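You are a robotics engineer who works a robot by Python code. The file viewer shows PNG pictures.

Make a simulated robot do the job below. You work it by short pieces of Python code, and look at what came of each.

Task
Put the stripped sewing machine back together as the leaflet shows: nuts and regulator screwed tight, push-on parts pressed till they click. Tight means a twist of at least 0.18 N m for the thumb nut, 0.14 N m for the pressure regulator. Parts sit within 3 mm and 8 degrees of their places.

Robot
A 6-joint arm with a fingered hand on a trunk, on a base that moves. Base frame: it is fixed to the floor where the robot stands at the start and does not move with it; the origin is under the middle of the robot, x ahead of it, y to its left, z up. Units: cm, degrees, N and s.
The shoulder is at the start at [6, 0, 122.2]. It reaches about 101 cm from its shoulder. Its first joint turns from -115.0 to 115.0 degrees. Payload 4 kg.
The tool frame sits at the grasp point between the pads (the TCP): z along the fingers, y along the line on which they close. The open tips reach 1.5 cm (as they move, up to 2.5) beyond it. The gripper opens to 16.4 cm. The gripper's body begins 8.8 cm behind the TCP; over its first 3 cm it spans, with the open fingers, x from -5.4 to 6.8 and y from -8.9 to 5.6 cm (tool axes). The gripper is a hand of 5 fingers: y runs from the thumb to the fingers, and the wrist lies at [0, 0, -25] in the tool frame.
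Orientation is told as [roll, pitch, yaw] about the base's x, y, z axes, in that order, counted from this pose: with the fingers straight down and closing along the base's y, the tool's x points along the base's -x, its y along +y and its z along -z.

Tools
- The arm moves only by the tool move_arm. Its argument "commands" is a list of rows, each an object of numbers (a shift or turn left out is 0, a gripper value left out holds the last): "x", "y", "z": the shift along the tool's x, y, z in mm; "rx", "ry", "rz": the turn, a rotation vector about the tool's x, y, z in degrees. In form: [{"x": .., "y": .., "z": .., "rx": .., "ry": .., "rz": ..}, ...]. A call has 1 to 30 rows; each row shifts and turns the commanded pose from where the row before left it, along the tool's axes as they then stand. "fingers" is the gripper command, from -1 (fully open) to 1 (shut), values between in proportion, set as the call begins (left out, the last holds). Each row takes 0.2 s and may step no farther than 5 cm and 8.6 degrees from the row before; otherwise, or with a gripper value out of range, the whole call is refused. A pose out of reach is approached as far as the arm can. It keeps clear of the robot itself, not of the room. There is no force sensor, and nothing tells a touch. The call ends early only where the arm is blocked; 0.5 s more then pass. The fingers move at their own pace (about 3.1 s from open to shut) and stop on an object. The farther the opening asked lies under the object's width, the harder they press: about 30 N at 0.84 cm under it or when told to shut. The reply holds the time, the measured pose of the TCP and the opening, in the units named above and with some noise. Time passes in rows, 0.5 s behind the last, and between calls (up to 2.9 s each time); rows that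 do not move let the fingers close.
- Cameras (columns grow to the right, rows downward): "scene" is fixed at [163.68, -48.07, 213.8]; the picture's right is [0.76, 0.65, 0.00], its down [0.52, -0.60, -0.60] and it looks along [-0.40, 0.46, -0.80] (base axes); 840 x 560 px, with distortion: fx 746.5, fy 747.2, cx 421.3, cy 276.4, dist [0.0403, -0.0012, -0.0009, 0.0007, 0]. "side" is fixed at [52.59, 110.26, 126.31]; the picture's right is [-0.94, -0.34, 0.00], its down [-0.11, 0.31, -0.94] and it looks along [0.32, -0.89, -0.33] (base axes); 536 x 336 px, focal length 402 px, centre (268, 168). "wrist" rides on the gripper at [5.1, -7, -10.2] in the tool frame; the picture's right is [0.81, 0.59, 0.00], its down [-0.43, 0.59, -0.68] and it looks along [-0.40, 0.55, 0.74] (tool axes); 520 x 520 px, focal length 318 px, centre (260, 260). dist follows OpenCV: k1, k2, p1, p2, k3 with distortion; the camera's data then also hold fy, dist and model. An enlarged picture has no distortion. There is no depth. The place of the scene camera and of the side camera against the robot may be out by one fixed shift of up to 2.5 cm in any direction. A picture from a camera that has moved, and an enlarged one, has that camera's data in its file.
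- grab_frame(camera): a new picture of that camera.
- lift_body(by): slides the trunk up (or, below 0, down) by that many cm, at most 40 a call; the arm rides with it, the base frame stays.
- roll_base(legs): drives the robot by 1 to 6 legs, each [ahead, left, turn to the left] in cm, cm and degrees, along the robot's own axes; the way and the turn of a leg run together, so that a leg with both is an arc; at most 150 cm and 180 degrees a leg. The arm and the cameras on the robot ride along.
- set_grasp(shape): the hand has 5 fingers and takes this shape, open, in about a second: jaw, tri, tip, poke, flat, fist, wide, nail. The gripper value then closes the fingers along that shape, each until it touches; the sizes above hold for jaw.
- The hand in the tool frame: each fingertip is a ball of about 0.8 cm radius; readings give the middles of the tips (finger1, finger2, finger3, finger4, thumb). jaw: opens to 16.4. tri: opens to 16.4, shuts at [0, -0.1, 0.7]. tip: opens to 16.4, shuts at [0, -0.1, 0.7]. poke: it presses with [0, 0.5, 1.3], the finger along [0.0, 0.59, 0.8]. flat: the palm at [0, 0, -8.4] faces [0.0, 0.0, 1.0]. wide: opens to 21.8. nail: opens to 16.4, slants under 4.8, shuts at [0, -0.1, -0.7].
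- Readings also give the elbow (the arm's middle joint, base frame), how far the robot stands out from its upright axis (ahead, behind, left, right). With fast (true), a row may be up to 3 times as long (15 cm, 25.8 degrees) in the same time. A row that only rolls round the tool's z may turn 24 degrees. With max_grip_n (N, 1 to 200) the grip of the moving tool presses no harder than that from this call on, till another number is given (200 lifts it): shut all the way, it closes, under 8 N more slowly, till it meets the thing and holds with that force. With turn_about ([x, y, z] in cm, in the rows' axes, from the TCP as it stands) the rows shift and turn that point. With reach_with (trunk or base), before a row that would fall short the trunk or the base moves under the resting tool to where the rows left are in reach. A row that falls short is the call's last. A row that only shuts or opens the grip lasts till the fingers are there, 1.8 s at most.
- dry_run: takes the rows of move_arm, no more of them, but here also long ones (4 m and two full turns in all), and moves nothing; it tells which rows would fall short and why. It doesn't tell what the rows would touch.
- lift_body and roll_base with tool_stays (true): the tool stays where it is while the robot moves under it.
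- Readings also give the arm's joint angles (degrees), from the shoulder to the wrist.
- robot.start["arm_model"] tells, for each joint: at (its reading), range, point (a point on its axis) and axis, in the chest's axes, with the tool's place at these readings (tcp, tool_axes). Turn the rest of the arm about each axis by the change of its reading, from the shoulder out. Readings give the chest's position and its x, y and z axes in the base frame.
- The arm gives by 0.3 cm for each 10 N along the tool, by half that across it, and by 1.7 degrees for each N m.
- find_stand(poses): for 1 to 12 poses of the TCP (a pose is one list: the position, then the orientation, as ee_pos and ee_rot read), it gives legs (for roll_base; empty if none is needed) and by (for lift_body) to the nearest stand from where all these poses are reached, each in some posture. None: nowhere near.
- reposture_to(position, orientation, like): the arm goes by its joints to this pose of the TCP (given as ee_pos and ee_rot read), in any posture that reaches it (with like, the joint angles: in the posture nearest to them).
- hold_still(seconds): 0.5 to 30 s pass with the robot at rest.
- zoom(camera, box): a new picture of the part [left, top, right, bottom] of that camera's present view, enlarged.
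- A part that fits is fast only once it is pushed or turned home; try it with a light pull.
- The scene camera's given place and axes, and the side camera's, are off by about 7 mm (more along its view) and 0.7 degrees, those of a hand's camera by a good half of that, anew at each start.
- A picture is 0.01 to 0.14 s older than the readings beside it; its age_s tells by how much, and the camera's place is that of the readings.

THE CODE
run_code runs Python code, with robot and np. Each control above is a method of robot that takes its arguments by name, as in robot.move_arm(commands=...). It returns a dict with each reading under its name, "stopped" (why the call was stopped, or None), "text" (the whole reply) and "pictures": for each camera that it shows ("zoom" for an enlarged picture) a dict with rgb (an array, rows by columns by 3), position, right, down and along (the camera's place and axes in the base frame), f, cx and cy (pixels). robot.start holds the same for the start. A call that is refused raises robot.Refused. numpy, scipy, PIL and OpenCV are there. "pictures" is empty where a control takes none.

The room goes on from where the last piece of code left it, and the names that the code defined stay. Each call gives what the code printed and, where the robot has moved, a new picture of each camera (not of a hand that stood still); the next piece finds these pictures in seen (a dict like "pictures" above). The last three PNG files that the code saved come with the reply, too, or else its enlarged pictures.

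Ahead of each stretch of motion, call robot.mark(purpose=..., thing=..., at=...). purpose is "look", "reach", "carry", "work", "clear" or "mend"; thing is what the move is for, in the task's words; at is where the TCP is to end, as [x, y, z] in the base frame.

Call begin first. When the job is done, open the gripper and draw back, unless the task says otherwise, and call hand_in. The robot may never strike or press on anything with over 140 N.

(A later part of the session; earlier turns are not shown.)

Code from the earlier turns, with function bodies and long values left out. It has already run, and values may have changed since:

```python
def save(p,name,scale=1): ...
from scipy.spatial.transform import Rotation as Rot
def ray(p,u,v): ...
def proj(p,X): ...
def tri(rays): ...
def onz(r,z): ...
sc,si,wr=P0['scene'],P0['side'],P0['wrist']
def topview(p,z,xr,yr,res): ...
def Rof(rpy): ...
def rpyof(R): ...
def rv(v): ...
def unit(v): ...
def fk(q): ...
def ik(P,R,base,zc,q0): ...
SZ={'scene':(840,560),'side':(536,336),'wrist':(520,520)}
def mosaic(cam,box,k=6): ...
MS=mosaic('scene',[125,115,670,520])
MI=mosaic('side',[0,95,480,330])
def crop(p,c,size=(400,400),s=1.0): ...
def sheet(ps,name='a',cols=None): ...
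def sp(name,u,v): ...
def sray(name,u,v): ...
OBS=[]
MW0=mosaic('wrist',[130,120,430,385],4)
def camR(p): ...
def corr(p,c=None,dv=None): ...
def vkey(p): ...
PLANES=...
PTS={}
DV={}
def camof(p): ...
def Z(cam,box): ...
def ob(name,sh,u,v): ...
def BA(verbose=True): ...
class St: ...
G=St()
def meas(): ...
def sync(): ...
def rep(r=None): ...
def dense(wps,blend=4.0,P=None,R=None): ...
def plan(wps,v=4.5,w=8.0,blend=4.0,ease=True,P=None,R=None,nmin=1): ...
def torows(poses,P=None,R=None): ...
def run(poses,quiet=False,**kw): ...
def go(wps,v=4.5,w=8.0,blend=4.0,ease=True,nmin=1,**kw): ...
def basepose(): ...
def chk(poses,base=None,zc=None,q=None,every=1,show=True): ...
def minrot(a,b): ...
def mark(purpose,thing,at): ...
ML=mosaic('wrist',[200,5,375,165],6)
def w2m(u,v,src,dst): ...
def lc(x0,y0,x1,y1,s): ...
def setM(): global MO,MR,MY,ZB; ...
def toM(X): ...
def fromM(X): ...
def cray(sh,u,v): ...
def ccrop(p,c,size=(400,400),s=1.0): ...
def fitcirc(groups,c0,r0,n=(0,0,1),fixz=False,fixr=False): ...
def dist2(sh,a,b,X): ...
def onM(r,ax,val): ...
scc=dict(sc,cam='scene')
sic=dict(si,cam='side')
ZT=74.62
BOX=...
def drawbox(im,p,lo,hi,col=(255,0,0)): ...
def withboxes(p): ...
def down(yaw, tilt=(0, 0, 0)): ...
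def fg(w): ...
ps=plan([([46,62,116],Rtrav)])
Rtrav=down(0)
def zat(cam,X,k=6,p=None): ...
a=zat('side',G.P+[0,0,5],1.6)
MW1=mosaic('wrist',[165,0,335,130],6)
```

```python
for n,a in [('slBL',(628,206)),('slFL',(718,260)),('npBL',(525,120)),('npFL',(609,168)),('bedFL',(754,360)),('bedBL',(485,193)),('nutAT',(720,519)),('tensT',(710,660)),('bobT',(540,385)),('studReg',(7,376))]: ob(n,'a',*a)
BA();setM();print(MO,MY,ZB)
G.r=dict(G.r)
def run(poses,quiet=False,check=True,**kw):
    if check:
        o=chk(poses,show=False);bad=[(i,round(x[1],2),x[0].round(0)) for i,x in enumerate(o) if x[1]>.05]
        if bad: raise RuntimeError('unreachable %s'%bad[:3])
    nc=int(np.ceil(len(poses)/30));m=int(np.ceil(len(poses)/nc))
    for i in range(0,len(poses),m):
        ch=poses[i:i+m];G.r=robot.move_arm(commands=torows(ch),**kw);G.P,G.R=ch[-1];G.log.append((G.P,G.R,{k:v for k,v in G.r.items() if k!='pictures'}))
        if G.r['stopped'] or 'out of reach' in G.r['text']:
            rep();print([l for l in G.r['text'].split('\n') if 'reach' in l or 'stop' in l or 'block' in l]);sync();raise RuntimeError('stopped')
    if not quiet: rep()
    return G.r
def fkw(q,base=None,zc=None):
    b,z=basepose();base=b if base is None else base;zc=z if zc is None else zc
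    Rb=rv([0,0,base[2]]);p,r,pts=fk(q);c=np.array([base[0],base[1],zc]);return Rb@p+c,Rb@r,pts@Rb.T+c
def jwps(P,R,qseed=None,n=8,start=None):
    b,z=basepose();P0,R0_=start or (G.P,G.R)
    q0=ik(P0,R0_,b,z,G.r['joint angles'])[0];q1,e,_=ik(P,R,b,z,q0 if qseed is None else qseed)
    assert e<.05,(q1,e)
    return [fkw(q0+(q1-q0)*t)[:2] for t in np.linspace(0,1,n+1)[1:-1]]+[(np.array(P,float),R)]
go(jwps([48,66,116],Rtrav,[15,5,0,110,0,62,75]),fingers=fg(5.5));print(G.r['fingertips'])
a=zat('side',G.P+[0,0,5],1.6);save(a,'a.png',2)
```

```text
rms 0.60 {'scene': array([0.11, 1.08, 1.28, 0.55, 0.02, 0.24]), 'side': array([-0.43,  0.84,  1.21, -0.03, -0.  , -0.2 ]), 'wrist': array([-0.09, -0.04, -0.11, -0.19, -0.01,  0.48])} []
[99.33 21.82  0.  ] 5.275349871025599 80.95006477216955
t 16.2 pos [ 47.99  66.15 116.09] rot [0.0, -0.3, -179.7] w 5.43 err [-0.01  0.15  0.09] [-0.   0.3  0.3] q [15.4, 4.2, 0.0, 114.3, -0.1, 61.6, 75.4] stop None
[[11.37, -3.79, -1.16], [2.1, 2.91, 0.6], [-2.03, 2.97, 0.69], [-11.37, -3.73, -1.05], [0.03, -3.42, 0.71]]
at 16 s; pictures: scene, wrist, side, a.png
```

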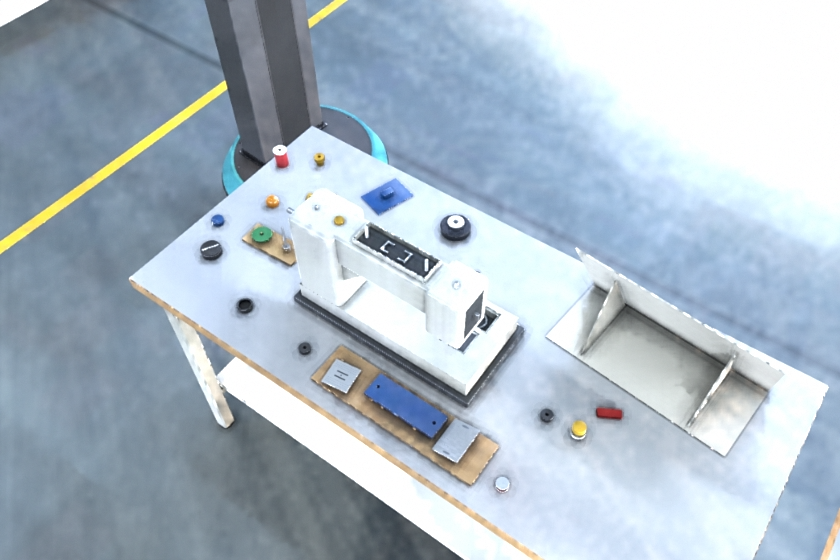

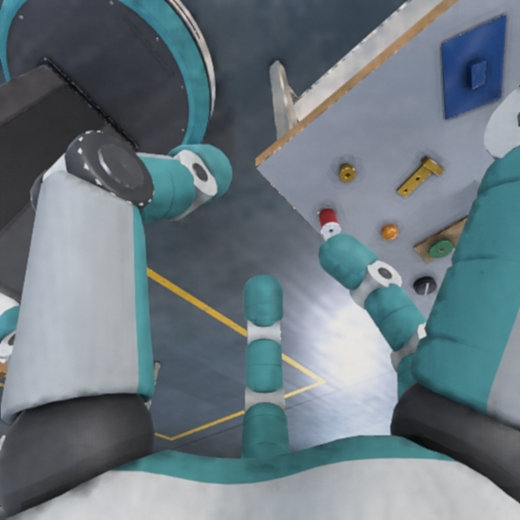

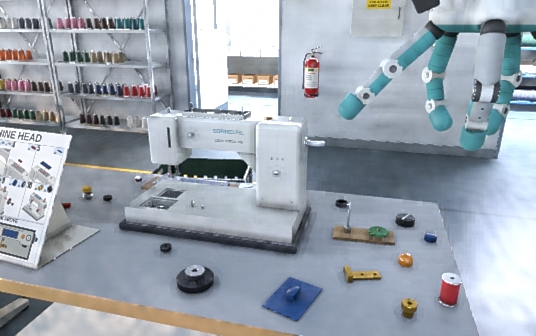

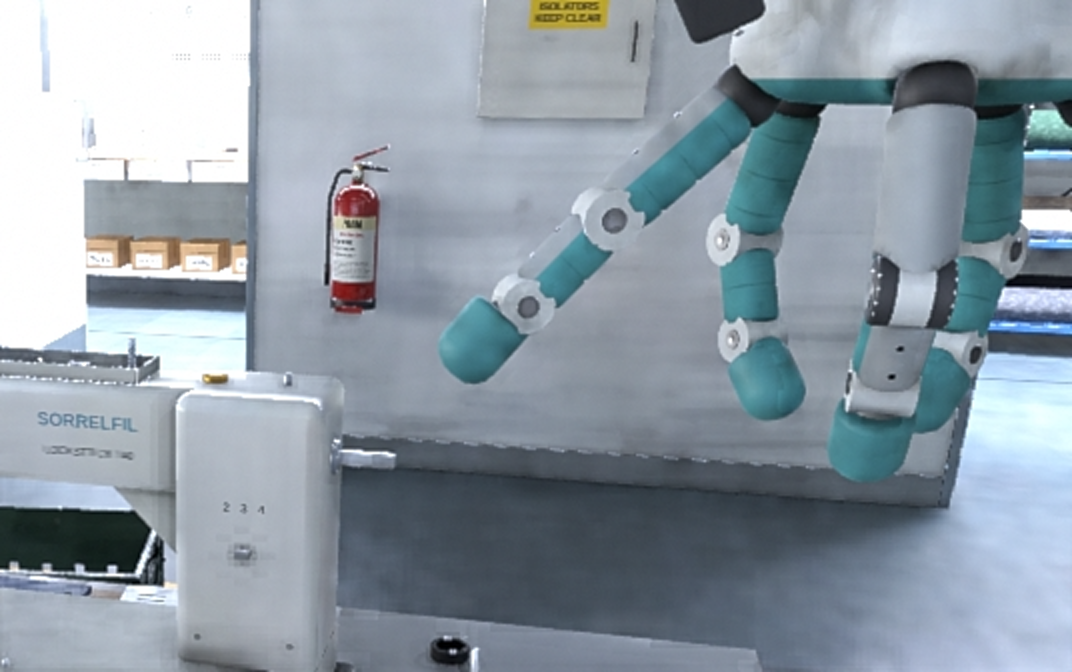

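```python
def W(cam='wrist'): return dict(robot.grab_frame(camera=cam)['pictures'][cam],cam=cam)
MW2=mosaic('wrist',[300,10,520,305],3.5);sheet([MW2],'a')
def Mdown(yaw,tilt=(0,0,0)): return MR@down(yaw,tilt)
def Mbase(u,v,h): p=fromM([u,v,0]);return np.array([p[0],p[1],MY+h])
FANG=[-18,54,126,198,270]
def handpts(w,shape='tip'):
    # spheres (x,y,z,r) in the tool frame
    S=[];rt=w/2+.8
    for i,a in enumerate(FANG):
        e=np.array([np.cos(np.radians(a)),np.sin(np.radians(a))])
        if shape in('tip','nail','tri') and i in(0,3): ch=[(4.3,-8.3,1.3),(7.7,-4.9,1.05),(10.2,-2.7,1.0),(11.95,-1.1,.85)]
        else: ch=[(4.3,-8.3,1.3),(np.interp(rt,[.8,3.55,9],[4.6,5.7,6.9]),np.interp(rt,[.8,3.55,9],[-3.7,-3.9,-4.3]),1.05),(rt+np.interp(rt,[.8,3.55,9],[1.7,1.15,-.5]),np.interp(rt,[.8,3.55,9],[-.8,-1.1,-1.4]),.95),(rt,.7,.8)]
        for a_,b_ in zip(ch,ch[1:]):
            for t in np.linspace(0,1,6):
                r,z,rad=np.array(a_)*(1-t)+np.array(b_)*t;S.append([*(e*r),z,rad,i])
    for z in(-9.7,-11,-12.3):
        for a in range(0,360,15): S.append([4.3*np.cos(np.radians(a)),4.3*np.sin(np.radians(a)),z,1.3,5])
    for z in np.arange(-14,-25,-2.): S.append([0,0,z,4.4,6])
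    for t in np.linspace(0,1,5): S.append([*(np.array([5.5,-7.5,-11.0])*(1-t)+np.array([2.5,-3.4,-16.5])*t),2.2 if t==0 else 1.5,7])
    return np.array(S)
NAMES=['f1','f2','f3','f4','thumb','palm','wrist','cam','forearm','upper']
BOX['table']=([-58.4,-28.8,70],[81.2,36,ZT]);BOX['leaflet']=([28,10,ZT],[73,29,102.5])
def clear(P,R,w,shape='tip',pts=None,skip=(),top=4):
    S=handpts(w,shape);X=S[:,:3]@R.T+P;rad=S[:,3];idn=S[:,4]
    if pts is not None:
        fa=np.array([pts[4]*(1-t)+pts[5]*t for t in np.linspace(-.45,1,20)]);ua=np.array([pts[1]*(1-t)+pts[3]*t for t in np.linspace(.3,1,8)])
        X=np.r_[X,fa,ua];rad=np.r_[rad,[5.2]*20,[6.5]*8];idn=np.r_[idn,[8]*20,[9]*8]
    X=toM(X);out=[]
    for k,(lo,hi) in BOX.items():
        if k in skip: continue
        q=np.abs(X-(np.array(lo)+hi)/2)-(np.array(hi)-lo)/2;d=np.linalg.norm(np.maximum(q,0),axis=1)+np.minimum(q.max(1),0)-rad
        for j in set(idn): out.append((round(float(d[idn==j].min()),2),k,NAMES[int(j)]))
    return sorted(out)[:top]
for yaw in (180,144,216):
  R=Mdown(yaw,(-5,0,0));P=fromM([14.5,5.75,82.1]);print(yaw,R[:,1]@MR,clear(P,R,3.5,skip=['bed'],top=5))
for yaw in(0,36,-36):
  R=Mdown(yaw,(-5,0,0));print(yaw,R[:,1]@MR,clear(P,R,3.5,skip=['bed'],top=5))
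R=Mdown(0,(-5,0,0))
for b in [(5,-55),(5,-58),(12,-57)]:
  for zc in(115,122,130,138):
    q,e,pts=ik(P,R,Mbase(*b,90),zc,[0,50,0,70,0,60,170]);print(b,zc,q.round(0),round(e,2),[c for c in clear(P,R,3.5,pts=pts,top=60) if c[2]=='forearm'][:1])
```

```text
180 [ 0.    1.   -0.09] [(-1.47, 'arm', 'cam'), (-0.41, 'head', 'cam'), (0.35, 'foot', 'thumb'), (0.56, 'head', 'thumb'), (0.91, 'head', 'palm')]
144 [ 0.59  0.81 -0.07] [(0.41, 'head', 'f4'), (0.94, 'head', 'palm'), (1.42, 'head', 'thumb'), (2.33, 'foot', 'palm'), (2.35, 'foot', 'f4')]
216 [-0.59  0.81 -0.07] [(-4.86, 'head', 'cam'), (0.41, 'head', 'f1'), (0.94, 'head', 'palm'), (1.34, 'leaflet', 'f4'), (1.42, 'head', 'thumb')]
0 [-0.   -1.    0.09] [(0.91, 'head', 'palm'), (1.34, 'leaflet', 'f1'), (1.42, 'head', 'f2'), (1.42, 'head', 'f3'), (2.31, 'foot', 'palm')]
36 [ 0.59 -0.81  0.07] [(0.35, 'foot', 'f3'), (0.56, 'head', 'f3'), (0.94, 'head', 'palm'), (2.33, 'foot', 'palm'), (2.47, 'head', 'wrist')]
-36 [-0.59 -0.81  0.07] [(0.35, 'foot', 'f2'), (0.56, 'head', 'f2'), (0.94, 'head', 'palm'), (2.33, 'foot', 'palm'), (2.47, 'head', 'wrist')]
(5, -55) 115 [  9.  48.   0.  92.  -1.  45. 171.] 0.0 [(3.49, 'head', 'forearm')]
(5, -55) 122 [  9.  57.   0.  89.  -1.  40. 172.] 0.0 [(3.66, 'head', 'forearm')]
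(5, -55) 130 [  9.  68.   0.  82.  -1.  35. 172.] 0.0 [(3.66, 'head', 'forearm')]
(5, -55) 138 [  9.  79.   0.  73.  -2.  33. 172.] 0.0 [(3.66, 'head', 'forearm')]
(5, -58) 115 [  9.  52.   0.  85.  -1.  48. 172.] 0.0 [(3.36, 'head', 'forearm')]
(5, -58) 122 [  9.  60.   0.  81.  -1.  43. 172.] 0.0 [(3.53, 'head', 'forearm')]
(5, -58) 130 [  9.  71.   0.  75.  -1.  40. 172.] 0.02 [(3.66, 'head', 'forearm')]
(5, -58) 138 [  9.  83.   0.  65.  -1.  38. 172.] 0.03 [(3.66, 'head', 'forearm')]
(12, -57) 115 [  4.  50.   0.  89.   3.  46. 172.] 1.77 [(3.22, 'head', 'forearm')]
(12, -57) 122 [  4.  58.   0.  86.   3.  41. 172.] 1.65 [(3.41, 'head', 'forearm')]
(12, -57) 130 [  4.  69.   0.  80.   4.  37. 172.] 1.54 [(3.43, 'head', 'forearm')]
(12, -57) 138 [  4.  80.   0.  70.   4.  35. 172.] 1.48 [(3.43, 'head', 'forearm')]
at 16 s; pictures: a.png
```

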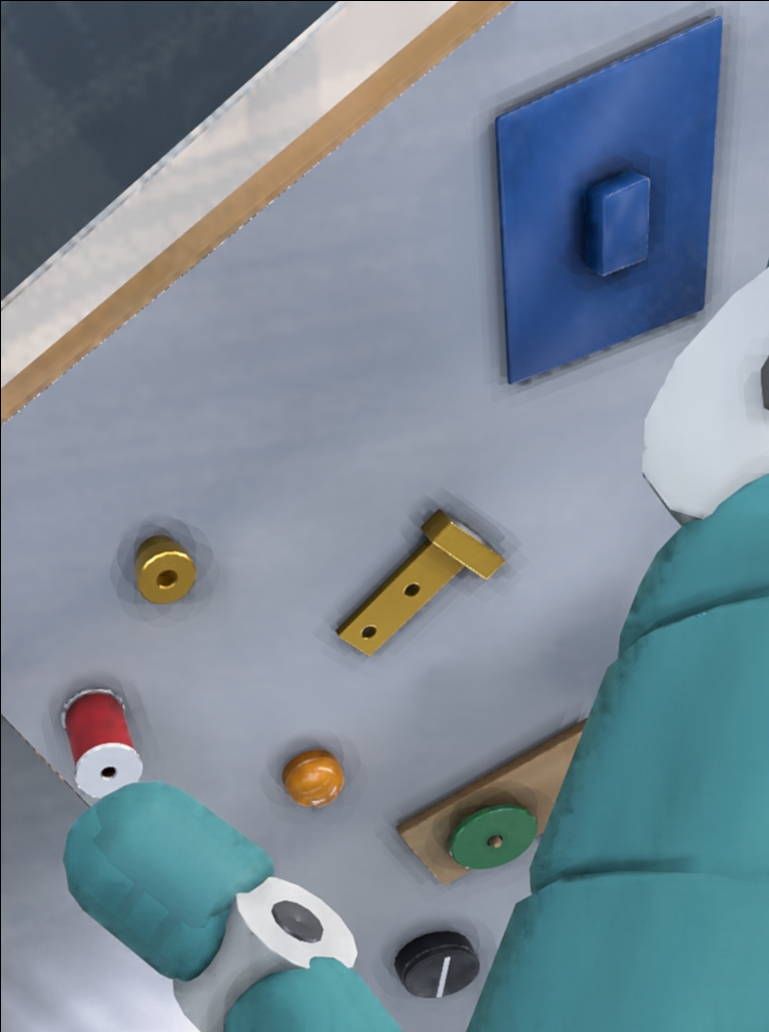

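```python
for n,a in [('regT',(167,578)),('spoolT',(109,772)),('pegT',(495,843)),('gH1',(412,590)),('gH2',(369,632)),('fp2',(497,119)),('fp3',(722,17)),('fp4',(704,310)),('fp1',(510,384)),('dialB',(447,958)),('dialA',(439,996)),('boardB',(397,827))]: ob(n,'a',*a)
BA();setM();print(MO,MY,ZB)
def leg(a,b):
    th=(b[2]-a[2]+180)%360-180;d=rv([0,0,-a[2]])[:2,:2]@(np.array(b[:2])-a[:2]);t=np.radians(th)
    V=np.eye(2) if abs(t)<1e-6 else np.array([[np.sin(t)/t,-(1-np.cos(t))/t],[(1-np.cos(t))/t,np.sin(t)/t]])
    x=np.linalg.solve(V,d);return [round(float(x[0]),2),round(float(x[1]),2),round(float(th),2)]
def legpts(a,l,n=12):
    out=[]
    for s in np.linspace(0,1,n):
        t=np.radians(l[2])*s;V=np.eye(2) if abs(t)<1e-6 else np.array([[np.sin(t)/t,-(1-np.cos(t))/t],[(1-np.cos(t))/t,np.sin(t)/t]])
        out.append(np.r_[a[:2]+rv([0,0,a[2]])[:2,:2]@V@np.array(l[:2])*s,a[2]+l[2]*s])
    return out
def baseclear(p):
    m=toM([p[0],p[1],0])[:2];o=[]
    for lo,hi in [((-53,-22),(76,29.5)),((-55,-25.5),(-50.5,-21)),((-55,28),(-50.5,32.7)),((73.5,-25.5),(78,-21)),((73.5,28),(78,32.7))]:
        o.append(np.linalg.norm(np.maximum(np.maximum(np.array(lo)-m,m-hi),0))-30.8)
    return min(o)
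def drive(wps,dry=False,**kw):
    a=basepose()[0];legs=[]
    for b in wps:
        l=leg(a,b);legs.append(l);print(l,'clear %.1f'%min(baseclear(p) for p in legpts(a,l)));a=np.array(b)
    if dry: return
    G.r=robot.roll_base(legs=legs,**kw);sync();b=basepose()[0];print('base M',toM([b[0],b[1],0])[:2],round(b[2]-MY,1),'tcp M',toM(G.P),G.r['stopped'],G.r['time'])
drive([Mbase(-98,-22,0),Mbase(-50,-69,90),Mbase(0,-66,90)],dry=True)
```

```text
rms 0.75 {'scene': array([ 0.11,  1.1 ,  1.35,  0.57, -0.  ,  0.21]), 'side': array([-0.32,  0.79,  1.24, -0.06, -0.02, -0.22]), 'wrist': array([-0.08, -0.13, -0.14, -0.21,  0.01,  0.44])} [('boardB', 'wrist', 4.4)]
[99.26 21.82  0.  ] 5.299841569918207 80.9416586854087
[-0.5, -86.19, 4.36] clear 10.6
[0.79, -74.61, 90.0] clear 10.7
[3.0, -50.0, 0.0] clear 12.7
at 16 s; pictures: none, as the robot has not moved
```

```python
drive([Mbase(-98,-22,0),Mbase(-50,-69,90),Mbase(4,-62,90)])
print(G.r['text'])
```

```text
[-0.5, -86.19, 4.36] clear 10.6
[0.79, -74.61, 90.0] clear 10.7
[7.0, -54.0, 0.0] clear 9.2
base M [  4.32 -58.95] 91.7 tcp M [ 14.65 -10.35 116.22] None 27.6
time: 27.6
ee_pos: [114.8, 12.86, 116.22]
ee_rot: [0.2, -0.1, -83.6]
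width: 5.43
shape: tip
fingertips: [[11.37, -3.79, -1.16], [2.1, 2.91, 0.6], [-2.03, 2.97, 0.69], [-11.37, -3.73, -1.05], [0.03, -3.42, 0.71]]
joint angles: [15.4, 4.2, 0.0, 114.2, -0.1, 61.7, 75.3]
elbow: [109.51, -24.07, 157.09]
trunk travel left (down, up): [-75.0, 24.0]
robot x, y, heading: [109.39, -36.34, 97.0]
stands out: [61.0, 32.0, 30.8, 31.2]
chest position: [109.01, -36.48, 122.12]
chest axes: [[-0.1215, 0.9926, -0.0007], [-0.9926, -0.1215, -0.0012], [-0.0012, 0.0006, 1.0]]
cut short: leg 2
at 28 s; pictures: scene, wrist, side
```

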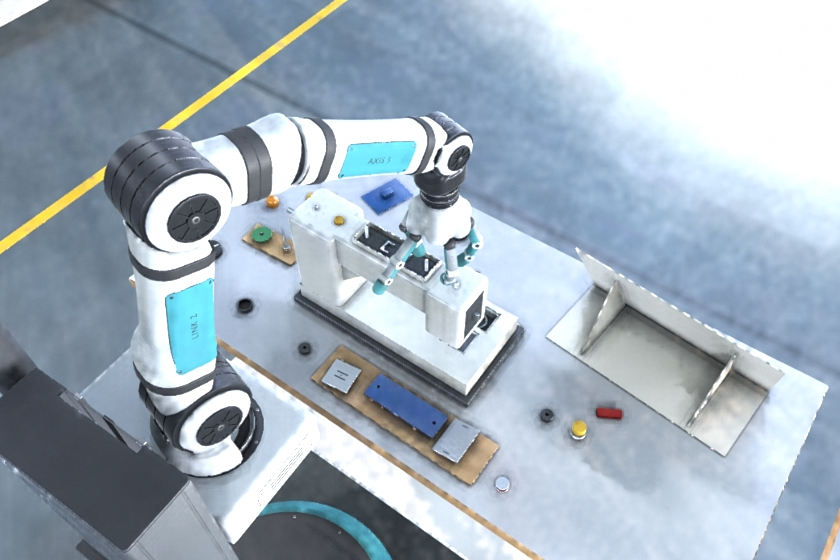

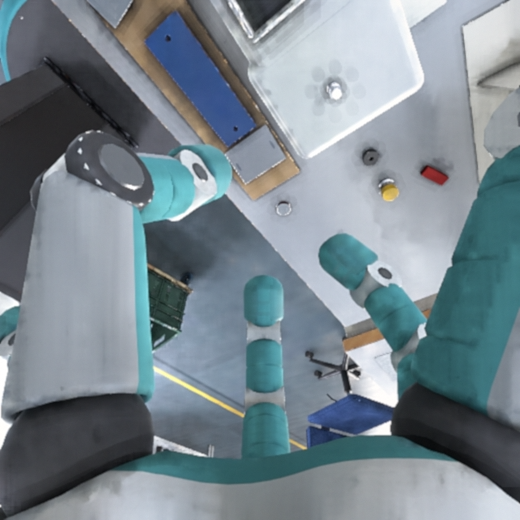

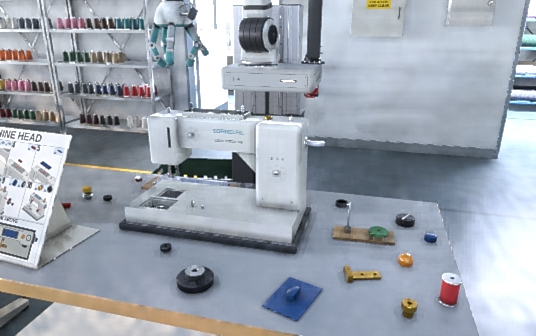

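```python
MW3=mosaic('wrist',[85,0,470,230],3.5);sheet([MW3],'a')
a=zat('scene',G.P,5);b=zat('side',G.P+[0,0,3],5);sheet([a,crop(b,(268,168),(700,560),1.4)],'b')
sheet([ccrop(MS,[114,3.5,77],(1500,1100),1.0)],'c')
```

```text
at 28 s; pictures: a.png, b.png, c.png
```

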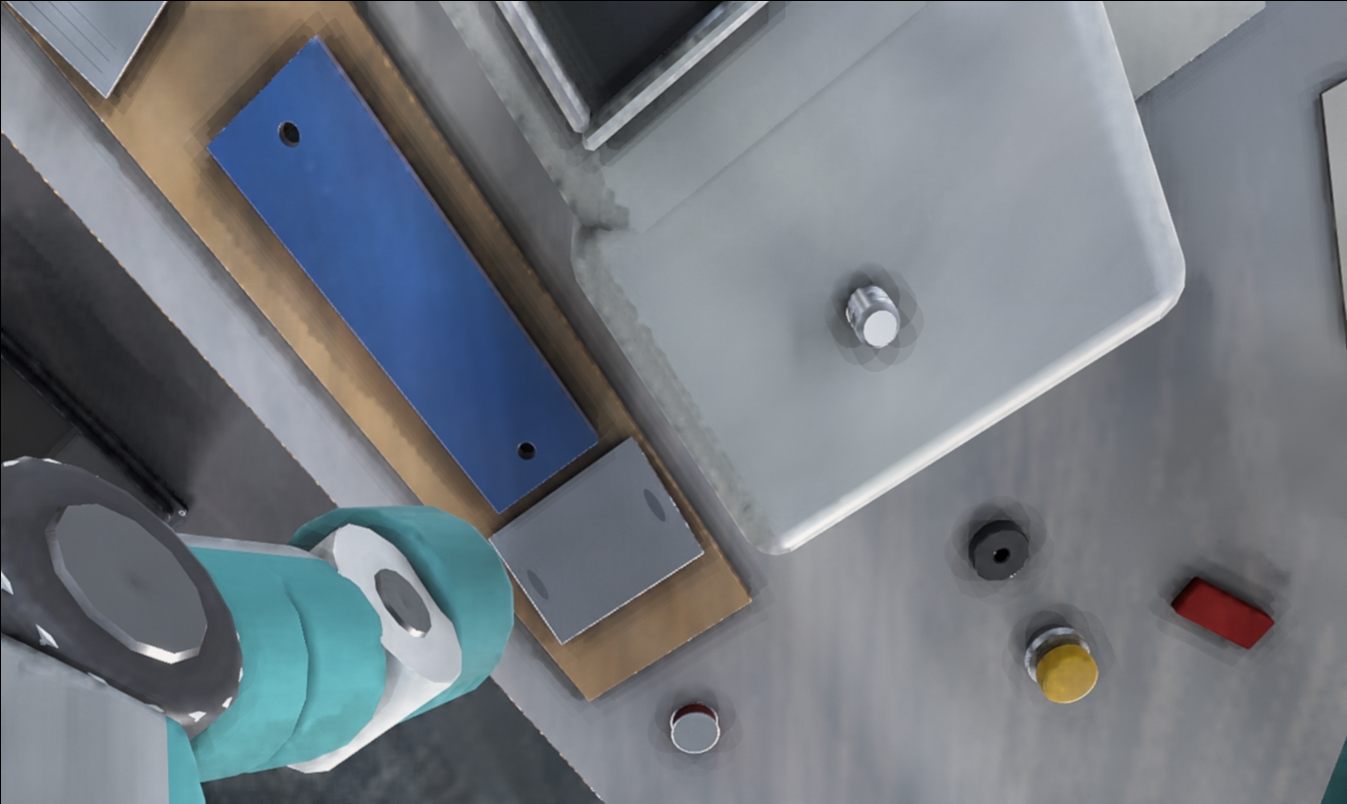

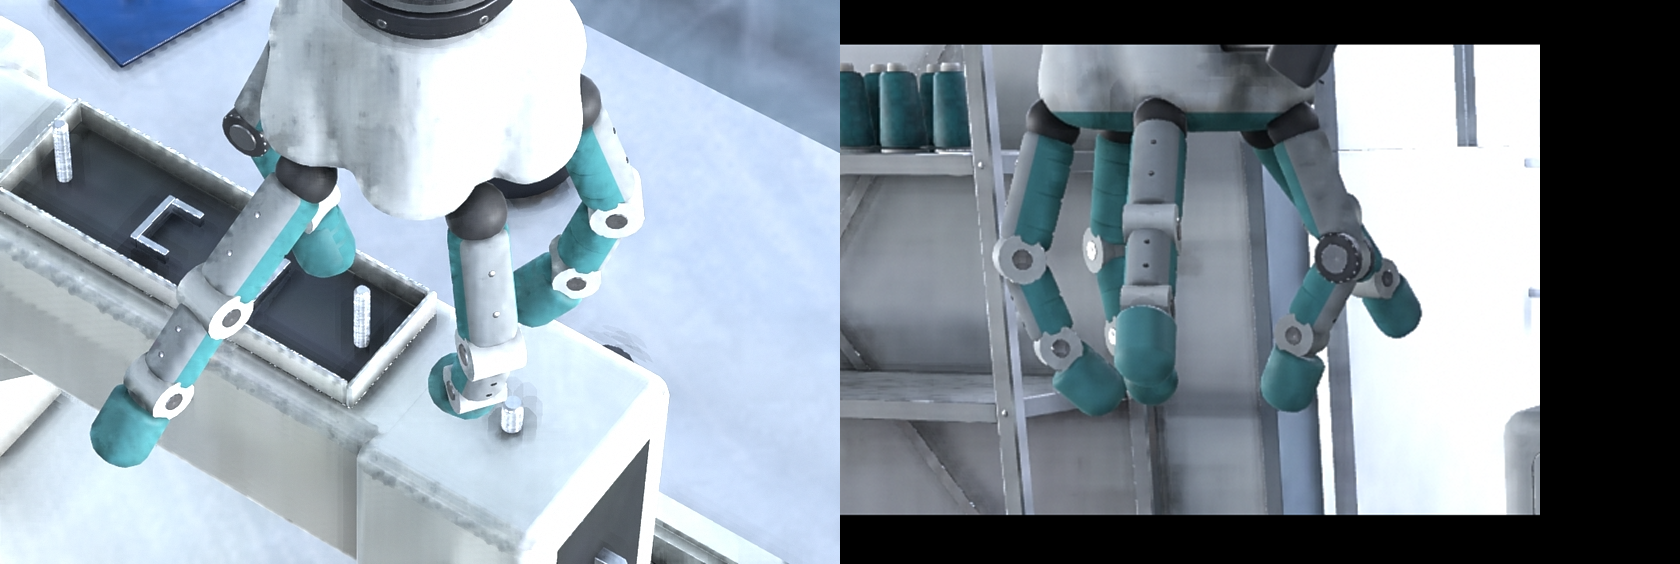

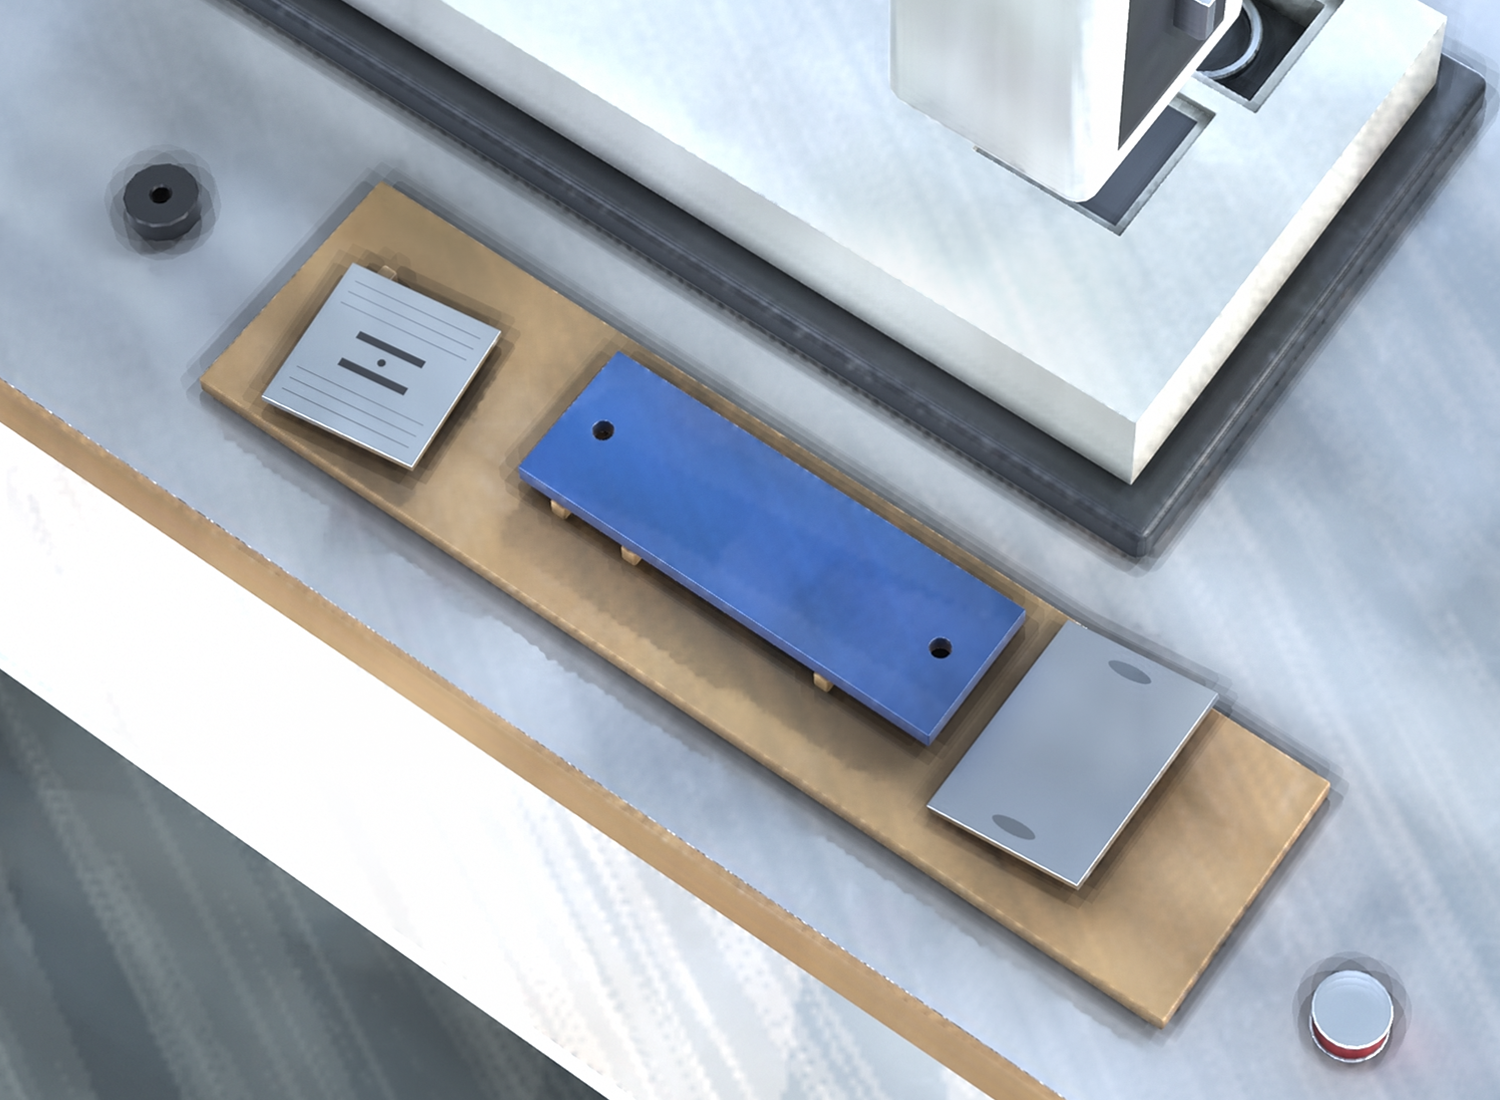

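```python
for n,c,a in [('cv1',(619,352),(317,37)),('cv2',(520,470),(208,148)),('cv3',(929,738),(499,513)),('cv4',(1025,610),(598,440)),('cvH1',(603,430),(289,133)),('cvH2',(940,648),(526,451)),
 ('sp1',(1068,621),(632,437)),('sp4',(1218,695),(703,553)),('sp3',(1078,884),(562,643)),('sp2',(927,806),(490,540)),('np3',(413,466),(107,96)),('np1',(352,263),None),('np4',(501,331),None),('np2',(263,397),None),
 ('bd4',(1329,783),(751,600)),('bd3',(1164,1021),(590,699)),('nutBT',(161,194),None),('studReg',None,(880,328)),('nutAT',None,(1001,555)),('tensT',None,(1068,675)),('bobT',None,(696,731)),('bedBL',(1137,423),None)]:
    if c: ob(n,'c',*c)
    if a: ob(n,'a',*a)
OBS[:]=[o for o in OBS if not(o[0]=='boardB' and vkey(o[1])==vkey(MW2))]
PLANES+=[['cv1','cv2','cv3','cv4','cvH1','cvH2'],['sp1','sp2','sp3','sp4'],['np1','np2','np3','np4'],['bd3','bd4','boardA','boardB']]
BA();setM();print(MO,MY,ZB)
for n in PTS:
    if n[:2] in('cv','sp','np','bd','nu','bo','st','fp'): print(n,toM(PTS[n]),end='; ')
print();print({k[1:]:v for k,v in DV.items()})
sheet([ccrop(MS,[70,-0.3,75.5],(375,375),2.5),ccrop(MI,[70,-0.3,75.5],(375,375),4),ccrop(MW0,[70,-0.3,75.5],(375,375),3.5)],'b')
```

```text
rms 1.30 {'scene': array([ 0.2 ,  1.15,  1.34,  0.59, -0.02,  0.21]), 'side': array([-0.31,  0.83,  1.2 , -0.04, -0.03, -0.24]), 'wrist': array([-0.1 , -0.05, -0.18, -0.2 ,  0.02,  0.4 ])} [('sp1', 'scene', 3.8), ('sp1', 'wrist', 4.4), ('sp4', 'wrist', 7.3), ('sp3', 'wrist', 8.4), ('sp2', 'wrist', 4.6)]
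[99.27 21.83  0.  ] 5.238812576535605 80.93157946594258
boardA [-45.58  -5.16  75.53]; boardB [-45.86   0.72  75.53]; bobT [ 37.68 -21.06  75.88]; fp1 [-31.27  22.8   75.02]; fp2 [-28.05  33.24  75.03]; fp3 [-20.69  30.91  75.03]; fp4 [-23.94  20.5   75.02]; npBL [17.49 -4.2  80.94]; npBR [11.45 -4.24 80.93]; npFL [17.52  1.82 80.93]; npFR [11.39  1.79 80.93]; nutAT [37.46 -3.8  76.24]; nutBT [-12.69 -20.05  76.25]; spoolT [-55.14  20.07  80.13]; studL [  8.44  -4.81 105.85]; studR [ -5.57  -4.79 105.84]; studReg [ 15.12  -4.77 104.09]; studSp [-18.26  -4.85 103.75]; bd3 [ 33.   -24.74  75.53]; bd4 [ 32.97 -14.84  75.53]; cv1 [  4.89 -16.1   77.14]; cv2 [  4.9  -21.7   77.14]; cv3 [ 21.83 -21.73  77.14]; cv4 [ 21.79 -16.13  77.14]; cvH1 [  6.29 -18.89  77.14]; cvH2 [ 20.31 -18.93  77.15]; np1 [ -5.09 -18.54  76.79]; np2 [ -4.16 -24.46  76.79]; np3 [  1.72 -23.56  76.79]; np4 [  0.88 -17.67  76.79]; sp1 [ 22.91 -15.19  76.53]; sp2 [ 22.94 -23.37  76.53]; sp3 [ 28.51 -23.01  76.55]; sp4 [ 28.63 -14.91  76.55]; 
{(np.float64(43.18), np.float64(-17.63), np.float64(132.1)): array([ 0.02,  0.  , -0.01, -0.  , -0.01, -0.1 ]), (np.float64(70.62), np.float64(92.94), np.float64(117.75)): array([-0.01,  0.  , -0.02,  0.1 ,  0.04,  0.07]), (np.float64(52.9), np.float64(73.25), np.float64(126.32)): array([ 0.01,  0.  , -0.02,  0.09, -0.01,  0.01]), (np.float64(107.09), np.float64(17.23), np.float64(126.18)): array([-0.  , -0.01,  0.04, -0.07, -0.06,  0.02])}
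at 28 s; pictures: b.png
```

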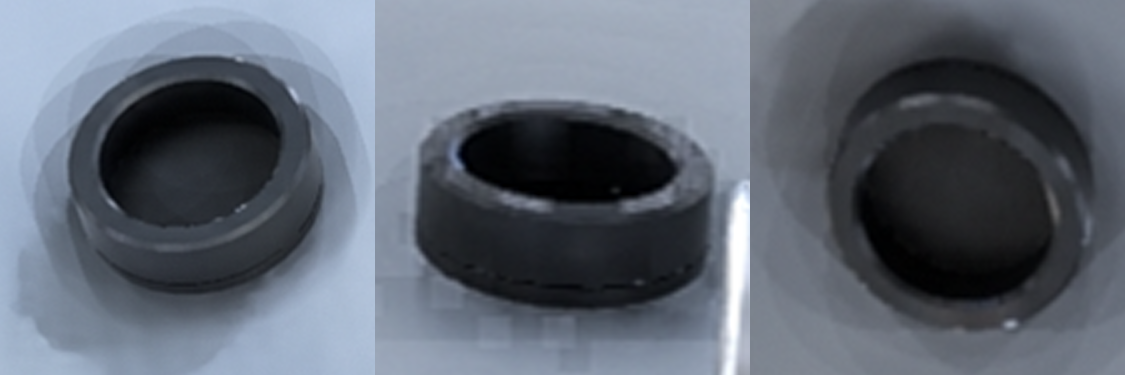

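```python
PLANES.remove(['sp1','sp2','sp3','sp4'])
BA();setM();print(MO,MY,ZB)
for n in PTS:
    if n[:2] in('sp','bd','cv'): print(n,toM(PTS[n]),end='; ')
print()
CASE=fitcirc([('b',[(100,170),(130,109),(200,81),(265,103),(281,140),(245,203),(170,228)]),('b',[(461,157),(505,126),(570,121),(645,138),(676,170),(625,200),(525,197)]),('b',[(857,205),(885,143),(950,124),(1020,152),(1053,215),(1030,279),(965,300),(890,270)])],[70,0,76],1.2)
print(CASE,toM(CASE[0]))
sheet([ccrop(MI,PTS['sp4'],(700,400),3),ccrop(MW1,PTS['sp4'],(700,400),3)],'a')
```

```text
rms 0.59 {'scene': array([ 0.21,  1.12,  1.3 ,  0.58, -0.03,  0.2 ]), 'side': array([-0.32,  0.83,  1.18, -0.04, -0.04, -0.24]), 'wrist': array([-0.09, -0.06, -0.19, -0.2 ,  0.01,  0.42])} []
[99.29 21.83  0.  ] 5.258668811945793 80.9274294258338
spoolT [-55.14  20.09  80.12]; bd3 [ 33.   -24.74  75.51]; bd4 [ 32.98 -14.84  75.51]; cv1 [  4.87 -16.08  77.1 ]; cv2 [  4.88 -21.68  77.1 ]; cv3 [ 21.83 -21.72  77.1 ]; cv4 [ 21.78 -16.13  77.1 ]; cvH1 [  6.27 -18.87  77.1 ]; cvH2 [ 20.31 -18.93  77.1 ]; sp1 [ 22.88 -15.1   75.91]; sp2 [ 22.88 -23.28  75.99]; sp3 [ 28.64 -23.23  77.37]; sp4 [ 28.71 -15.11  77.32]; 
(array([69.88, -0.03, 75.95]), np.float64(1.333), np.float64(0.08)) [-31.29 -19.07  75.95]
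at 28 s; pictures: a.png
```

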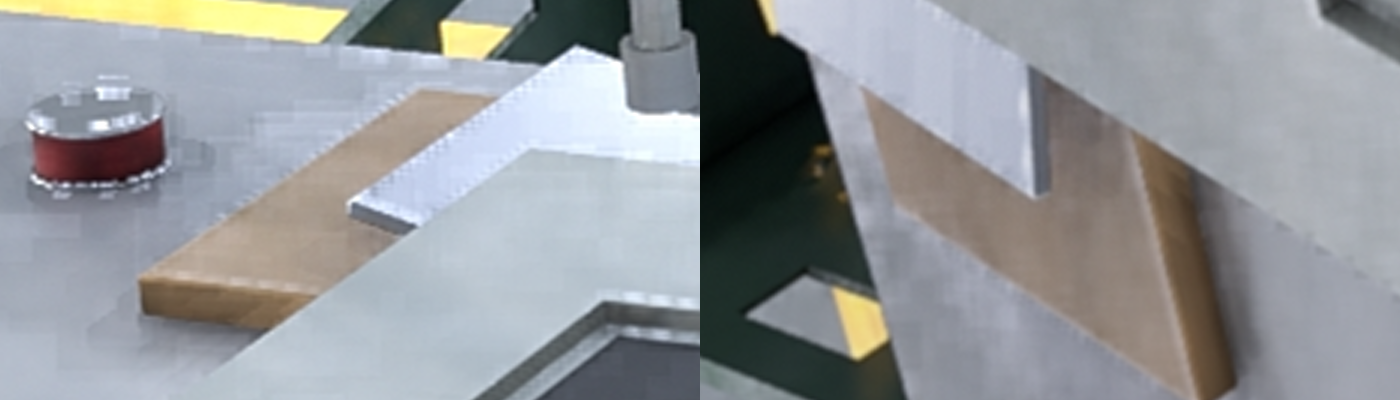

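```python
ZT=74.7;BOX['table']=([-58.4,-28.8,70],[81.2,36,ZT]);BOX['bed']=([-22,-9.9,76.5],[22,9.9,80.93])
def cyl(n,u,v,r,zt): BOX[n]=([u-r,v-r,ZT],[u+r,v+r,zt])
for a in [('pin',-34.3,-1.45,.8,83.8),('felt',-41.8,-1.9,2.2,77.1),('dial',-48.9,-11.9,2.4,76.8),('bluecap',-54.5,-4.4,1.6,76.2),('orange',-47.9,8,1.5,77.2),('spool',-55.1,20.1,1.7,80.1),('regul',-47.4,26.1,1.3,77.3),('nutA',37.5,-3.8,1.3,76.3),('nutB',-12.7,-20,1.3,76.3),('nutC',4.5,21,1.3,76.3),('tens',44.3,-3.6,1.5,78.5),('bobbin',37.7,-21.1,1.3,75.9),('wheel',-5.5,27.5,3.8,77.9),('wick',47.5,4.3,2,76)]: cyl(*a)
BOX['board1']=([-45.8,-5.2,ZT],[-31.5,.8,75.5]);BOX['board2']=([-6.5,-24.8,ZT],[33,-14.8,75.5]);BOX['cover']=([4.9,-21.7,75.5],[21.8,-16.1,77.1]);BOX['nplate']=([-5,-24.4,75.5],[1.7,-17.7,76.8]);BOX['splate']=([22.9,-23.3,75.5],[28.7,-15.1,77.4])
BOX['gstud']=([4.7,5.2,80],[5.3,5.8,82.6])
def pclear(ps,w,shape='tip',skip=(),top=4):
    o=chk(ps,show=False);al={}
    for i,((p,r),(q,e,pts)) in enumerate(zip(ps,o)):
        for d,k,n in clear(p,r,w,shape,pts,skip,12):
            if (k,n) not in al or d<al[(k,n)][0]: al[(k,n)]=(d,k,n,i)
    qs=np.array([x[0] for x in o]);print(len(ps),'rows, ikerr %.2f'%max(x[1] for x in o),'q end',qs[-1].round(0),'min',qs.min(0).round(0),'max',qs.max(0).round(0),sorted(al.values())[:top])
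    return min(al.values())[0]
cM=toM(CASE[0]);Rg=Mdown(80)
ps=plan([(fromM([-22,-22,112]),Rg,12),(fromM([cM[0],cM[1],92]),Rg,6),(fromM([cM[0],cM[1],79.4]),Rg)])
if pclear(ps,5.4)>1.5:
    mark('reach','bobbin case',fromM([cM[0],cM[1],76.4]));run(ps)
    pw=zat('wrist',CASE[0],3,dict(G.r['pictures']['wrist'],cam='wrist'));sheet([crop(pw,(260,260),(780,780),1.5)],'a')
```

```text
18 rows, ikerr 0.00 q end [-45.  53.   0. 105.   0.  22. 146.] min [-45.  -4.   0. 105.  -0.  22.  79.] max [ 12.  53.   0. 127.   0.  61. 146.] [(3.2, 'table', 'f2', 17), (3.2, 'table', 'f3', 17), (3.2, 'table', 'thumb', 17), (3.82, 'shaft', 'f1', 12)]
t 31.6 pos [69.83 -0.34 79.25] rot [-0.3, -0.1, -94.9] w 5.43 err [-0.05 -0.31 -0.15] [-0.07  0.31 -0.16] q [-44.7, 52.4, 0.0, 106.2, 0.7, 21.0, 146.0] stop None
Traceback (most recent call last):
  File "code34", line 18, in <module>
    pw=zat('wrist',CASE[0],3,dict(G.r['pictures']['wrist'],cam='wrist'));sheet([crop(pw,(260,260),(780,780),1.5)],'a')
                                  ~~~~~~~~~~~~~~~^^^^^^^^^
KeyError: 'wrist'
at 32 s; pictures: scene, wrist, side
```

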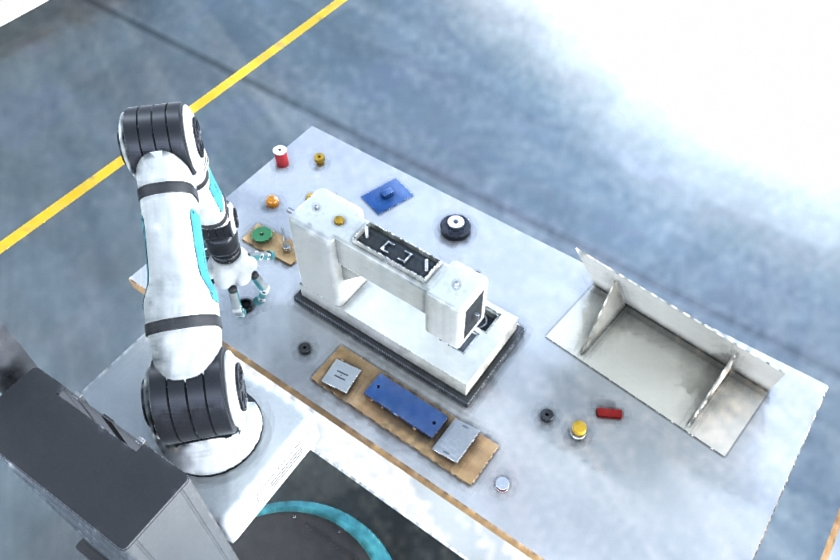

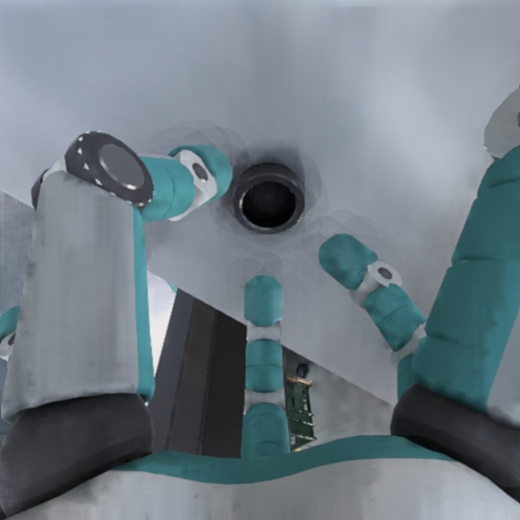

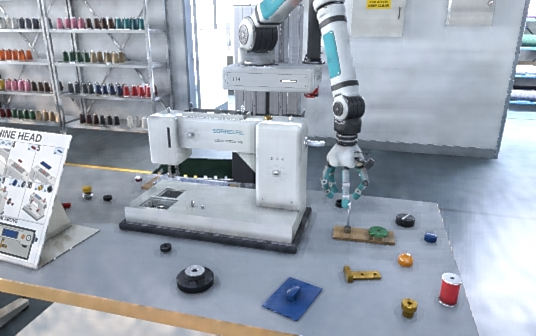

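```python
sync()
def camintool(p,r):
    P,R=np.array(r['ee_pos']),Rof(r['ee_rot']);return R.T@(p['position']-P),R.T@camR(p)
pw=W();print(G.r['time'])
for p,r in [(wr,robot.start),(ML,G.log[0][2]),(MW2,G.log[2][2]),(pw,G.r)]:
    a,b=camintool(p,r);print(a,b[:,2].round(4).tolist(),b[:,0].round(4).tolist())
z=zat('wrist',CASE[0],3,pw);sheet([crop(z,(260,260),(780,780),1.5)],'a')
print([toM(t) for t in G.P+np.array(G.r['fingertips'])@G.R.T])
a=zat('scene',CASE[0]+[0,0,2],6);b=zat('side',CASE[0]+[0,0,2],6);sheet([crop(a,(420,280),(600,560)),crop(b,(268,168),(700,560),1.6)],'b')
```

```text
31.6
[  5.23  -7.01 -10.11] [-0.3958, 0.5487, 0.7363] [0.81, 0.5864, -0.0015]
[  5.38  -7.33 -10.06] [-0.3989, 0.5509, 0.7331] [0.8092, 0.5876, -0.0012]
[  4.89  -7.07 -10.26] [-0.3972, 0.5492, 0.7352] [0.808, 0.5892, -0.0037]
[  5.12  -7.12 -10.05] [-0.3976, 0.5486, 0.7354] [0.8092, 0.5875, -0.0007]
[array([-33.08,  -7.52,  80.41]), array([-28.13, -17.82,  78.63]), array([-28.8 , -21.9 ,  78.55]), array([-37.04, -29.91,  80.34]), array([-34.73, -18.74,  78.56])]
at 32 s; pictures: a.png, b.png
```

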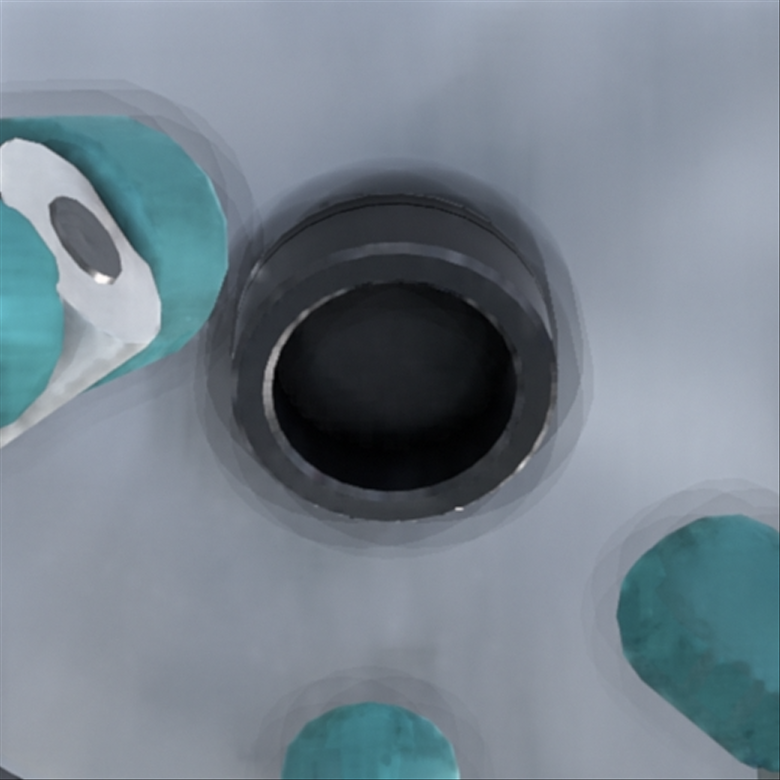

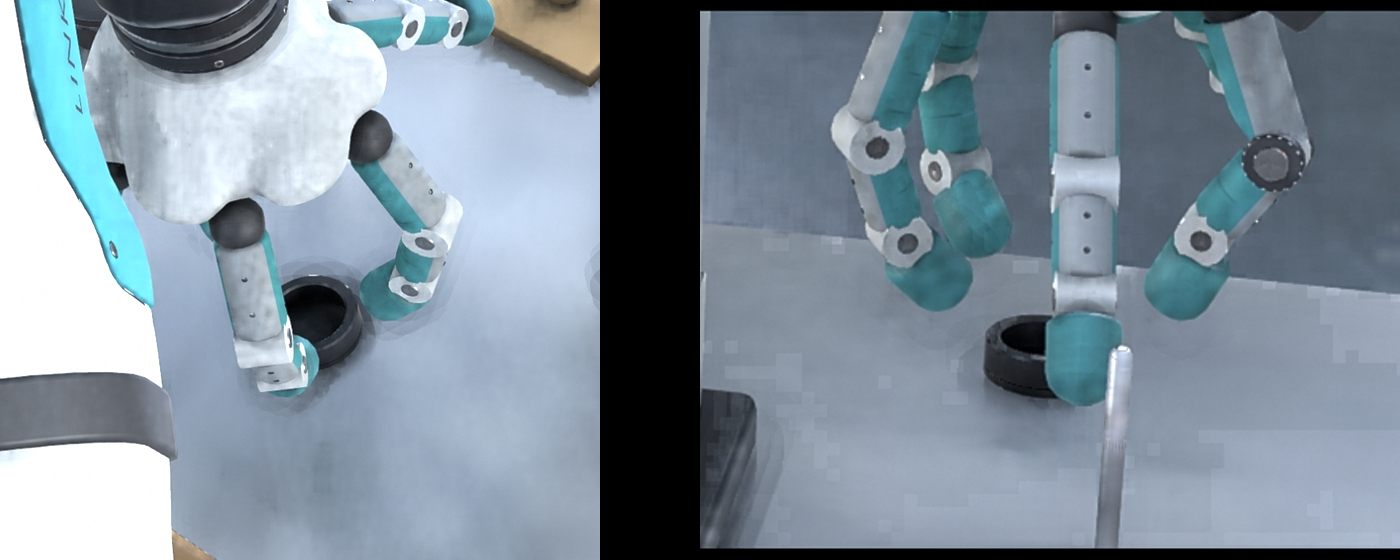

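```python
s_=0.678;c36,s36=np.cos(np.radians(36)),np.sin(np.radians(36))
CR=np.array([[c36,s36,0],[0,0,0],[-s36*s_,c36*s_,np.sqrt(1-s_**2)]]);CR[1]=np.cross(CR[2],CR[0]);CR=CR.T;CAMT=np.array([5.09,-7.0,-10.2])
def tcp_from(p):
    R=Rot.from_matrix(camR(p)@CR.T).as_matrix();return p['position']-R@CAMT,R
def look(syn=True):
    G.w=W();G.aP,G.aR=tcp_from(G.w)
    e=toM(G.aP)-toM(G.P);a=np.degrees(Rot.from_matrix(G.aR@G.R.T).as_rotvec())@MR
    print('  true M',toM(G.aP),'z-axis',(G.aR[:,2]@MR).round(3).tolist(),'yaw %.1f'%np.degrees(np.arctan2(*(G.aR[:,0]@MR)[1::-1])),'dev',e,a,'w',G.r['width'])
    if syn: G.P,G.R=G.aP,G.aR
    return G.w
def totool(X): return (np.array(X)-G.aP)@G.aR
look()
c=fitcirc([('a',[(274,388),(302,320),(395,283),(485,318),(516,385),(482,460),(393,491),(305,460)])],CASE[0],1.3,fixz=True);print(c,toM(c[0]))
c2=fitcirc([('a',[(233,390),(275,290),(394,244),(515,292),(555,385),(515,475),(392,521),(272,478)])],CASE[0]-[0,0,.05],1.75,fixz=True);print(c2,toM(c2[0]))
```

```text
true M [-31.47 -19.32  79.1 ] z-axis [-0.005, 0.0, -1.0] yaw 79.9 dev [-0.11  0.06 -0.15] [ 0.05 -0.    0.02] w 5.43
(array([69.95, -0.02, 75.95]), np.float64(1.349), np.float64(0.015)) [-31.21 -19.07  75.95]
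(array([69.97, -0.05, 75.9 ]), np.float64(1.798), np.float64(0.017)) [-31.2  -19.11  75.9 ]
at 32 s; pictures: none, as the robot has not moved
```

```python
def grip(f,n=None,rows=1):
    kw={} if n is None else {'max_grip_n':n}
    G.r=robot.move_arm(commands=[{'x':0}]*rows,fingers=f,**kw);print('  w',G.r['width'],G.r['fingertips'],G.r['stopped'],G.r['time'])
go([(fromM([-31.26,-19.07,76.45]),Rg)],v=1.5,quiet=True)
grip(1,10);look()
z=zat('wrist',G.aP-[0,0,.7],2.2,G.w);sheet([crop(z,(260,260),(780,780),1.5)],'a')
b=zat('side',G.aP,6);sheet([crop(b,(268,168),(800,500),2)],'b')
```

```text
w 3.12 [[11.0, -3.62, -0.77], [1.38, 1.85, 0.59], [-1.45, 2.11, 0.71], [-11.01, -3.55, -0.76], [0.02, -2.35, 0.7]] None 33.8
  true M [-31.3  -18.73  76.72] z-axis [0.006, -0.001, -1.0] yaw 79.9 dev [-0.04  0.34  0.27] [-0.06 -0.35 -0.13] w 3.12
at 34 s; pictures: scene, wrist, side, a.png, b.png
```

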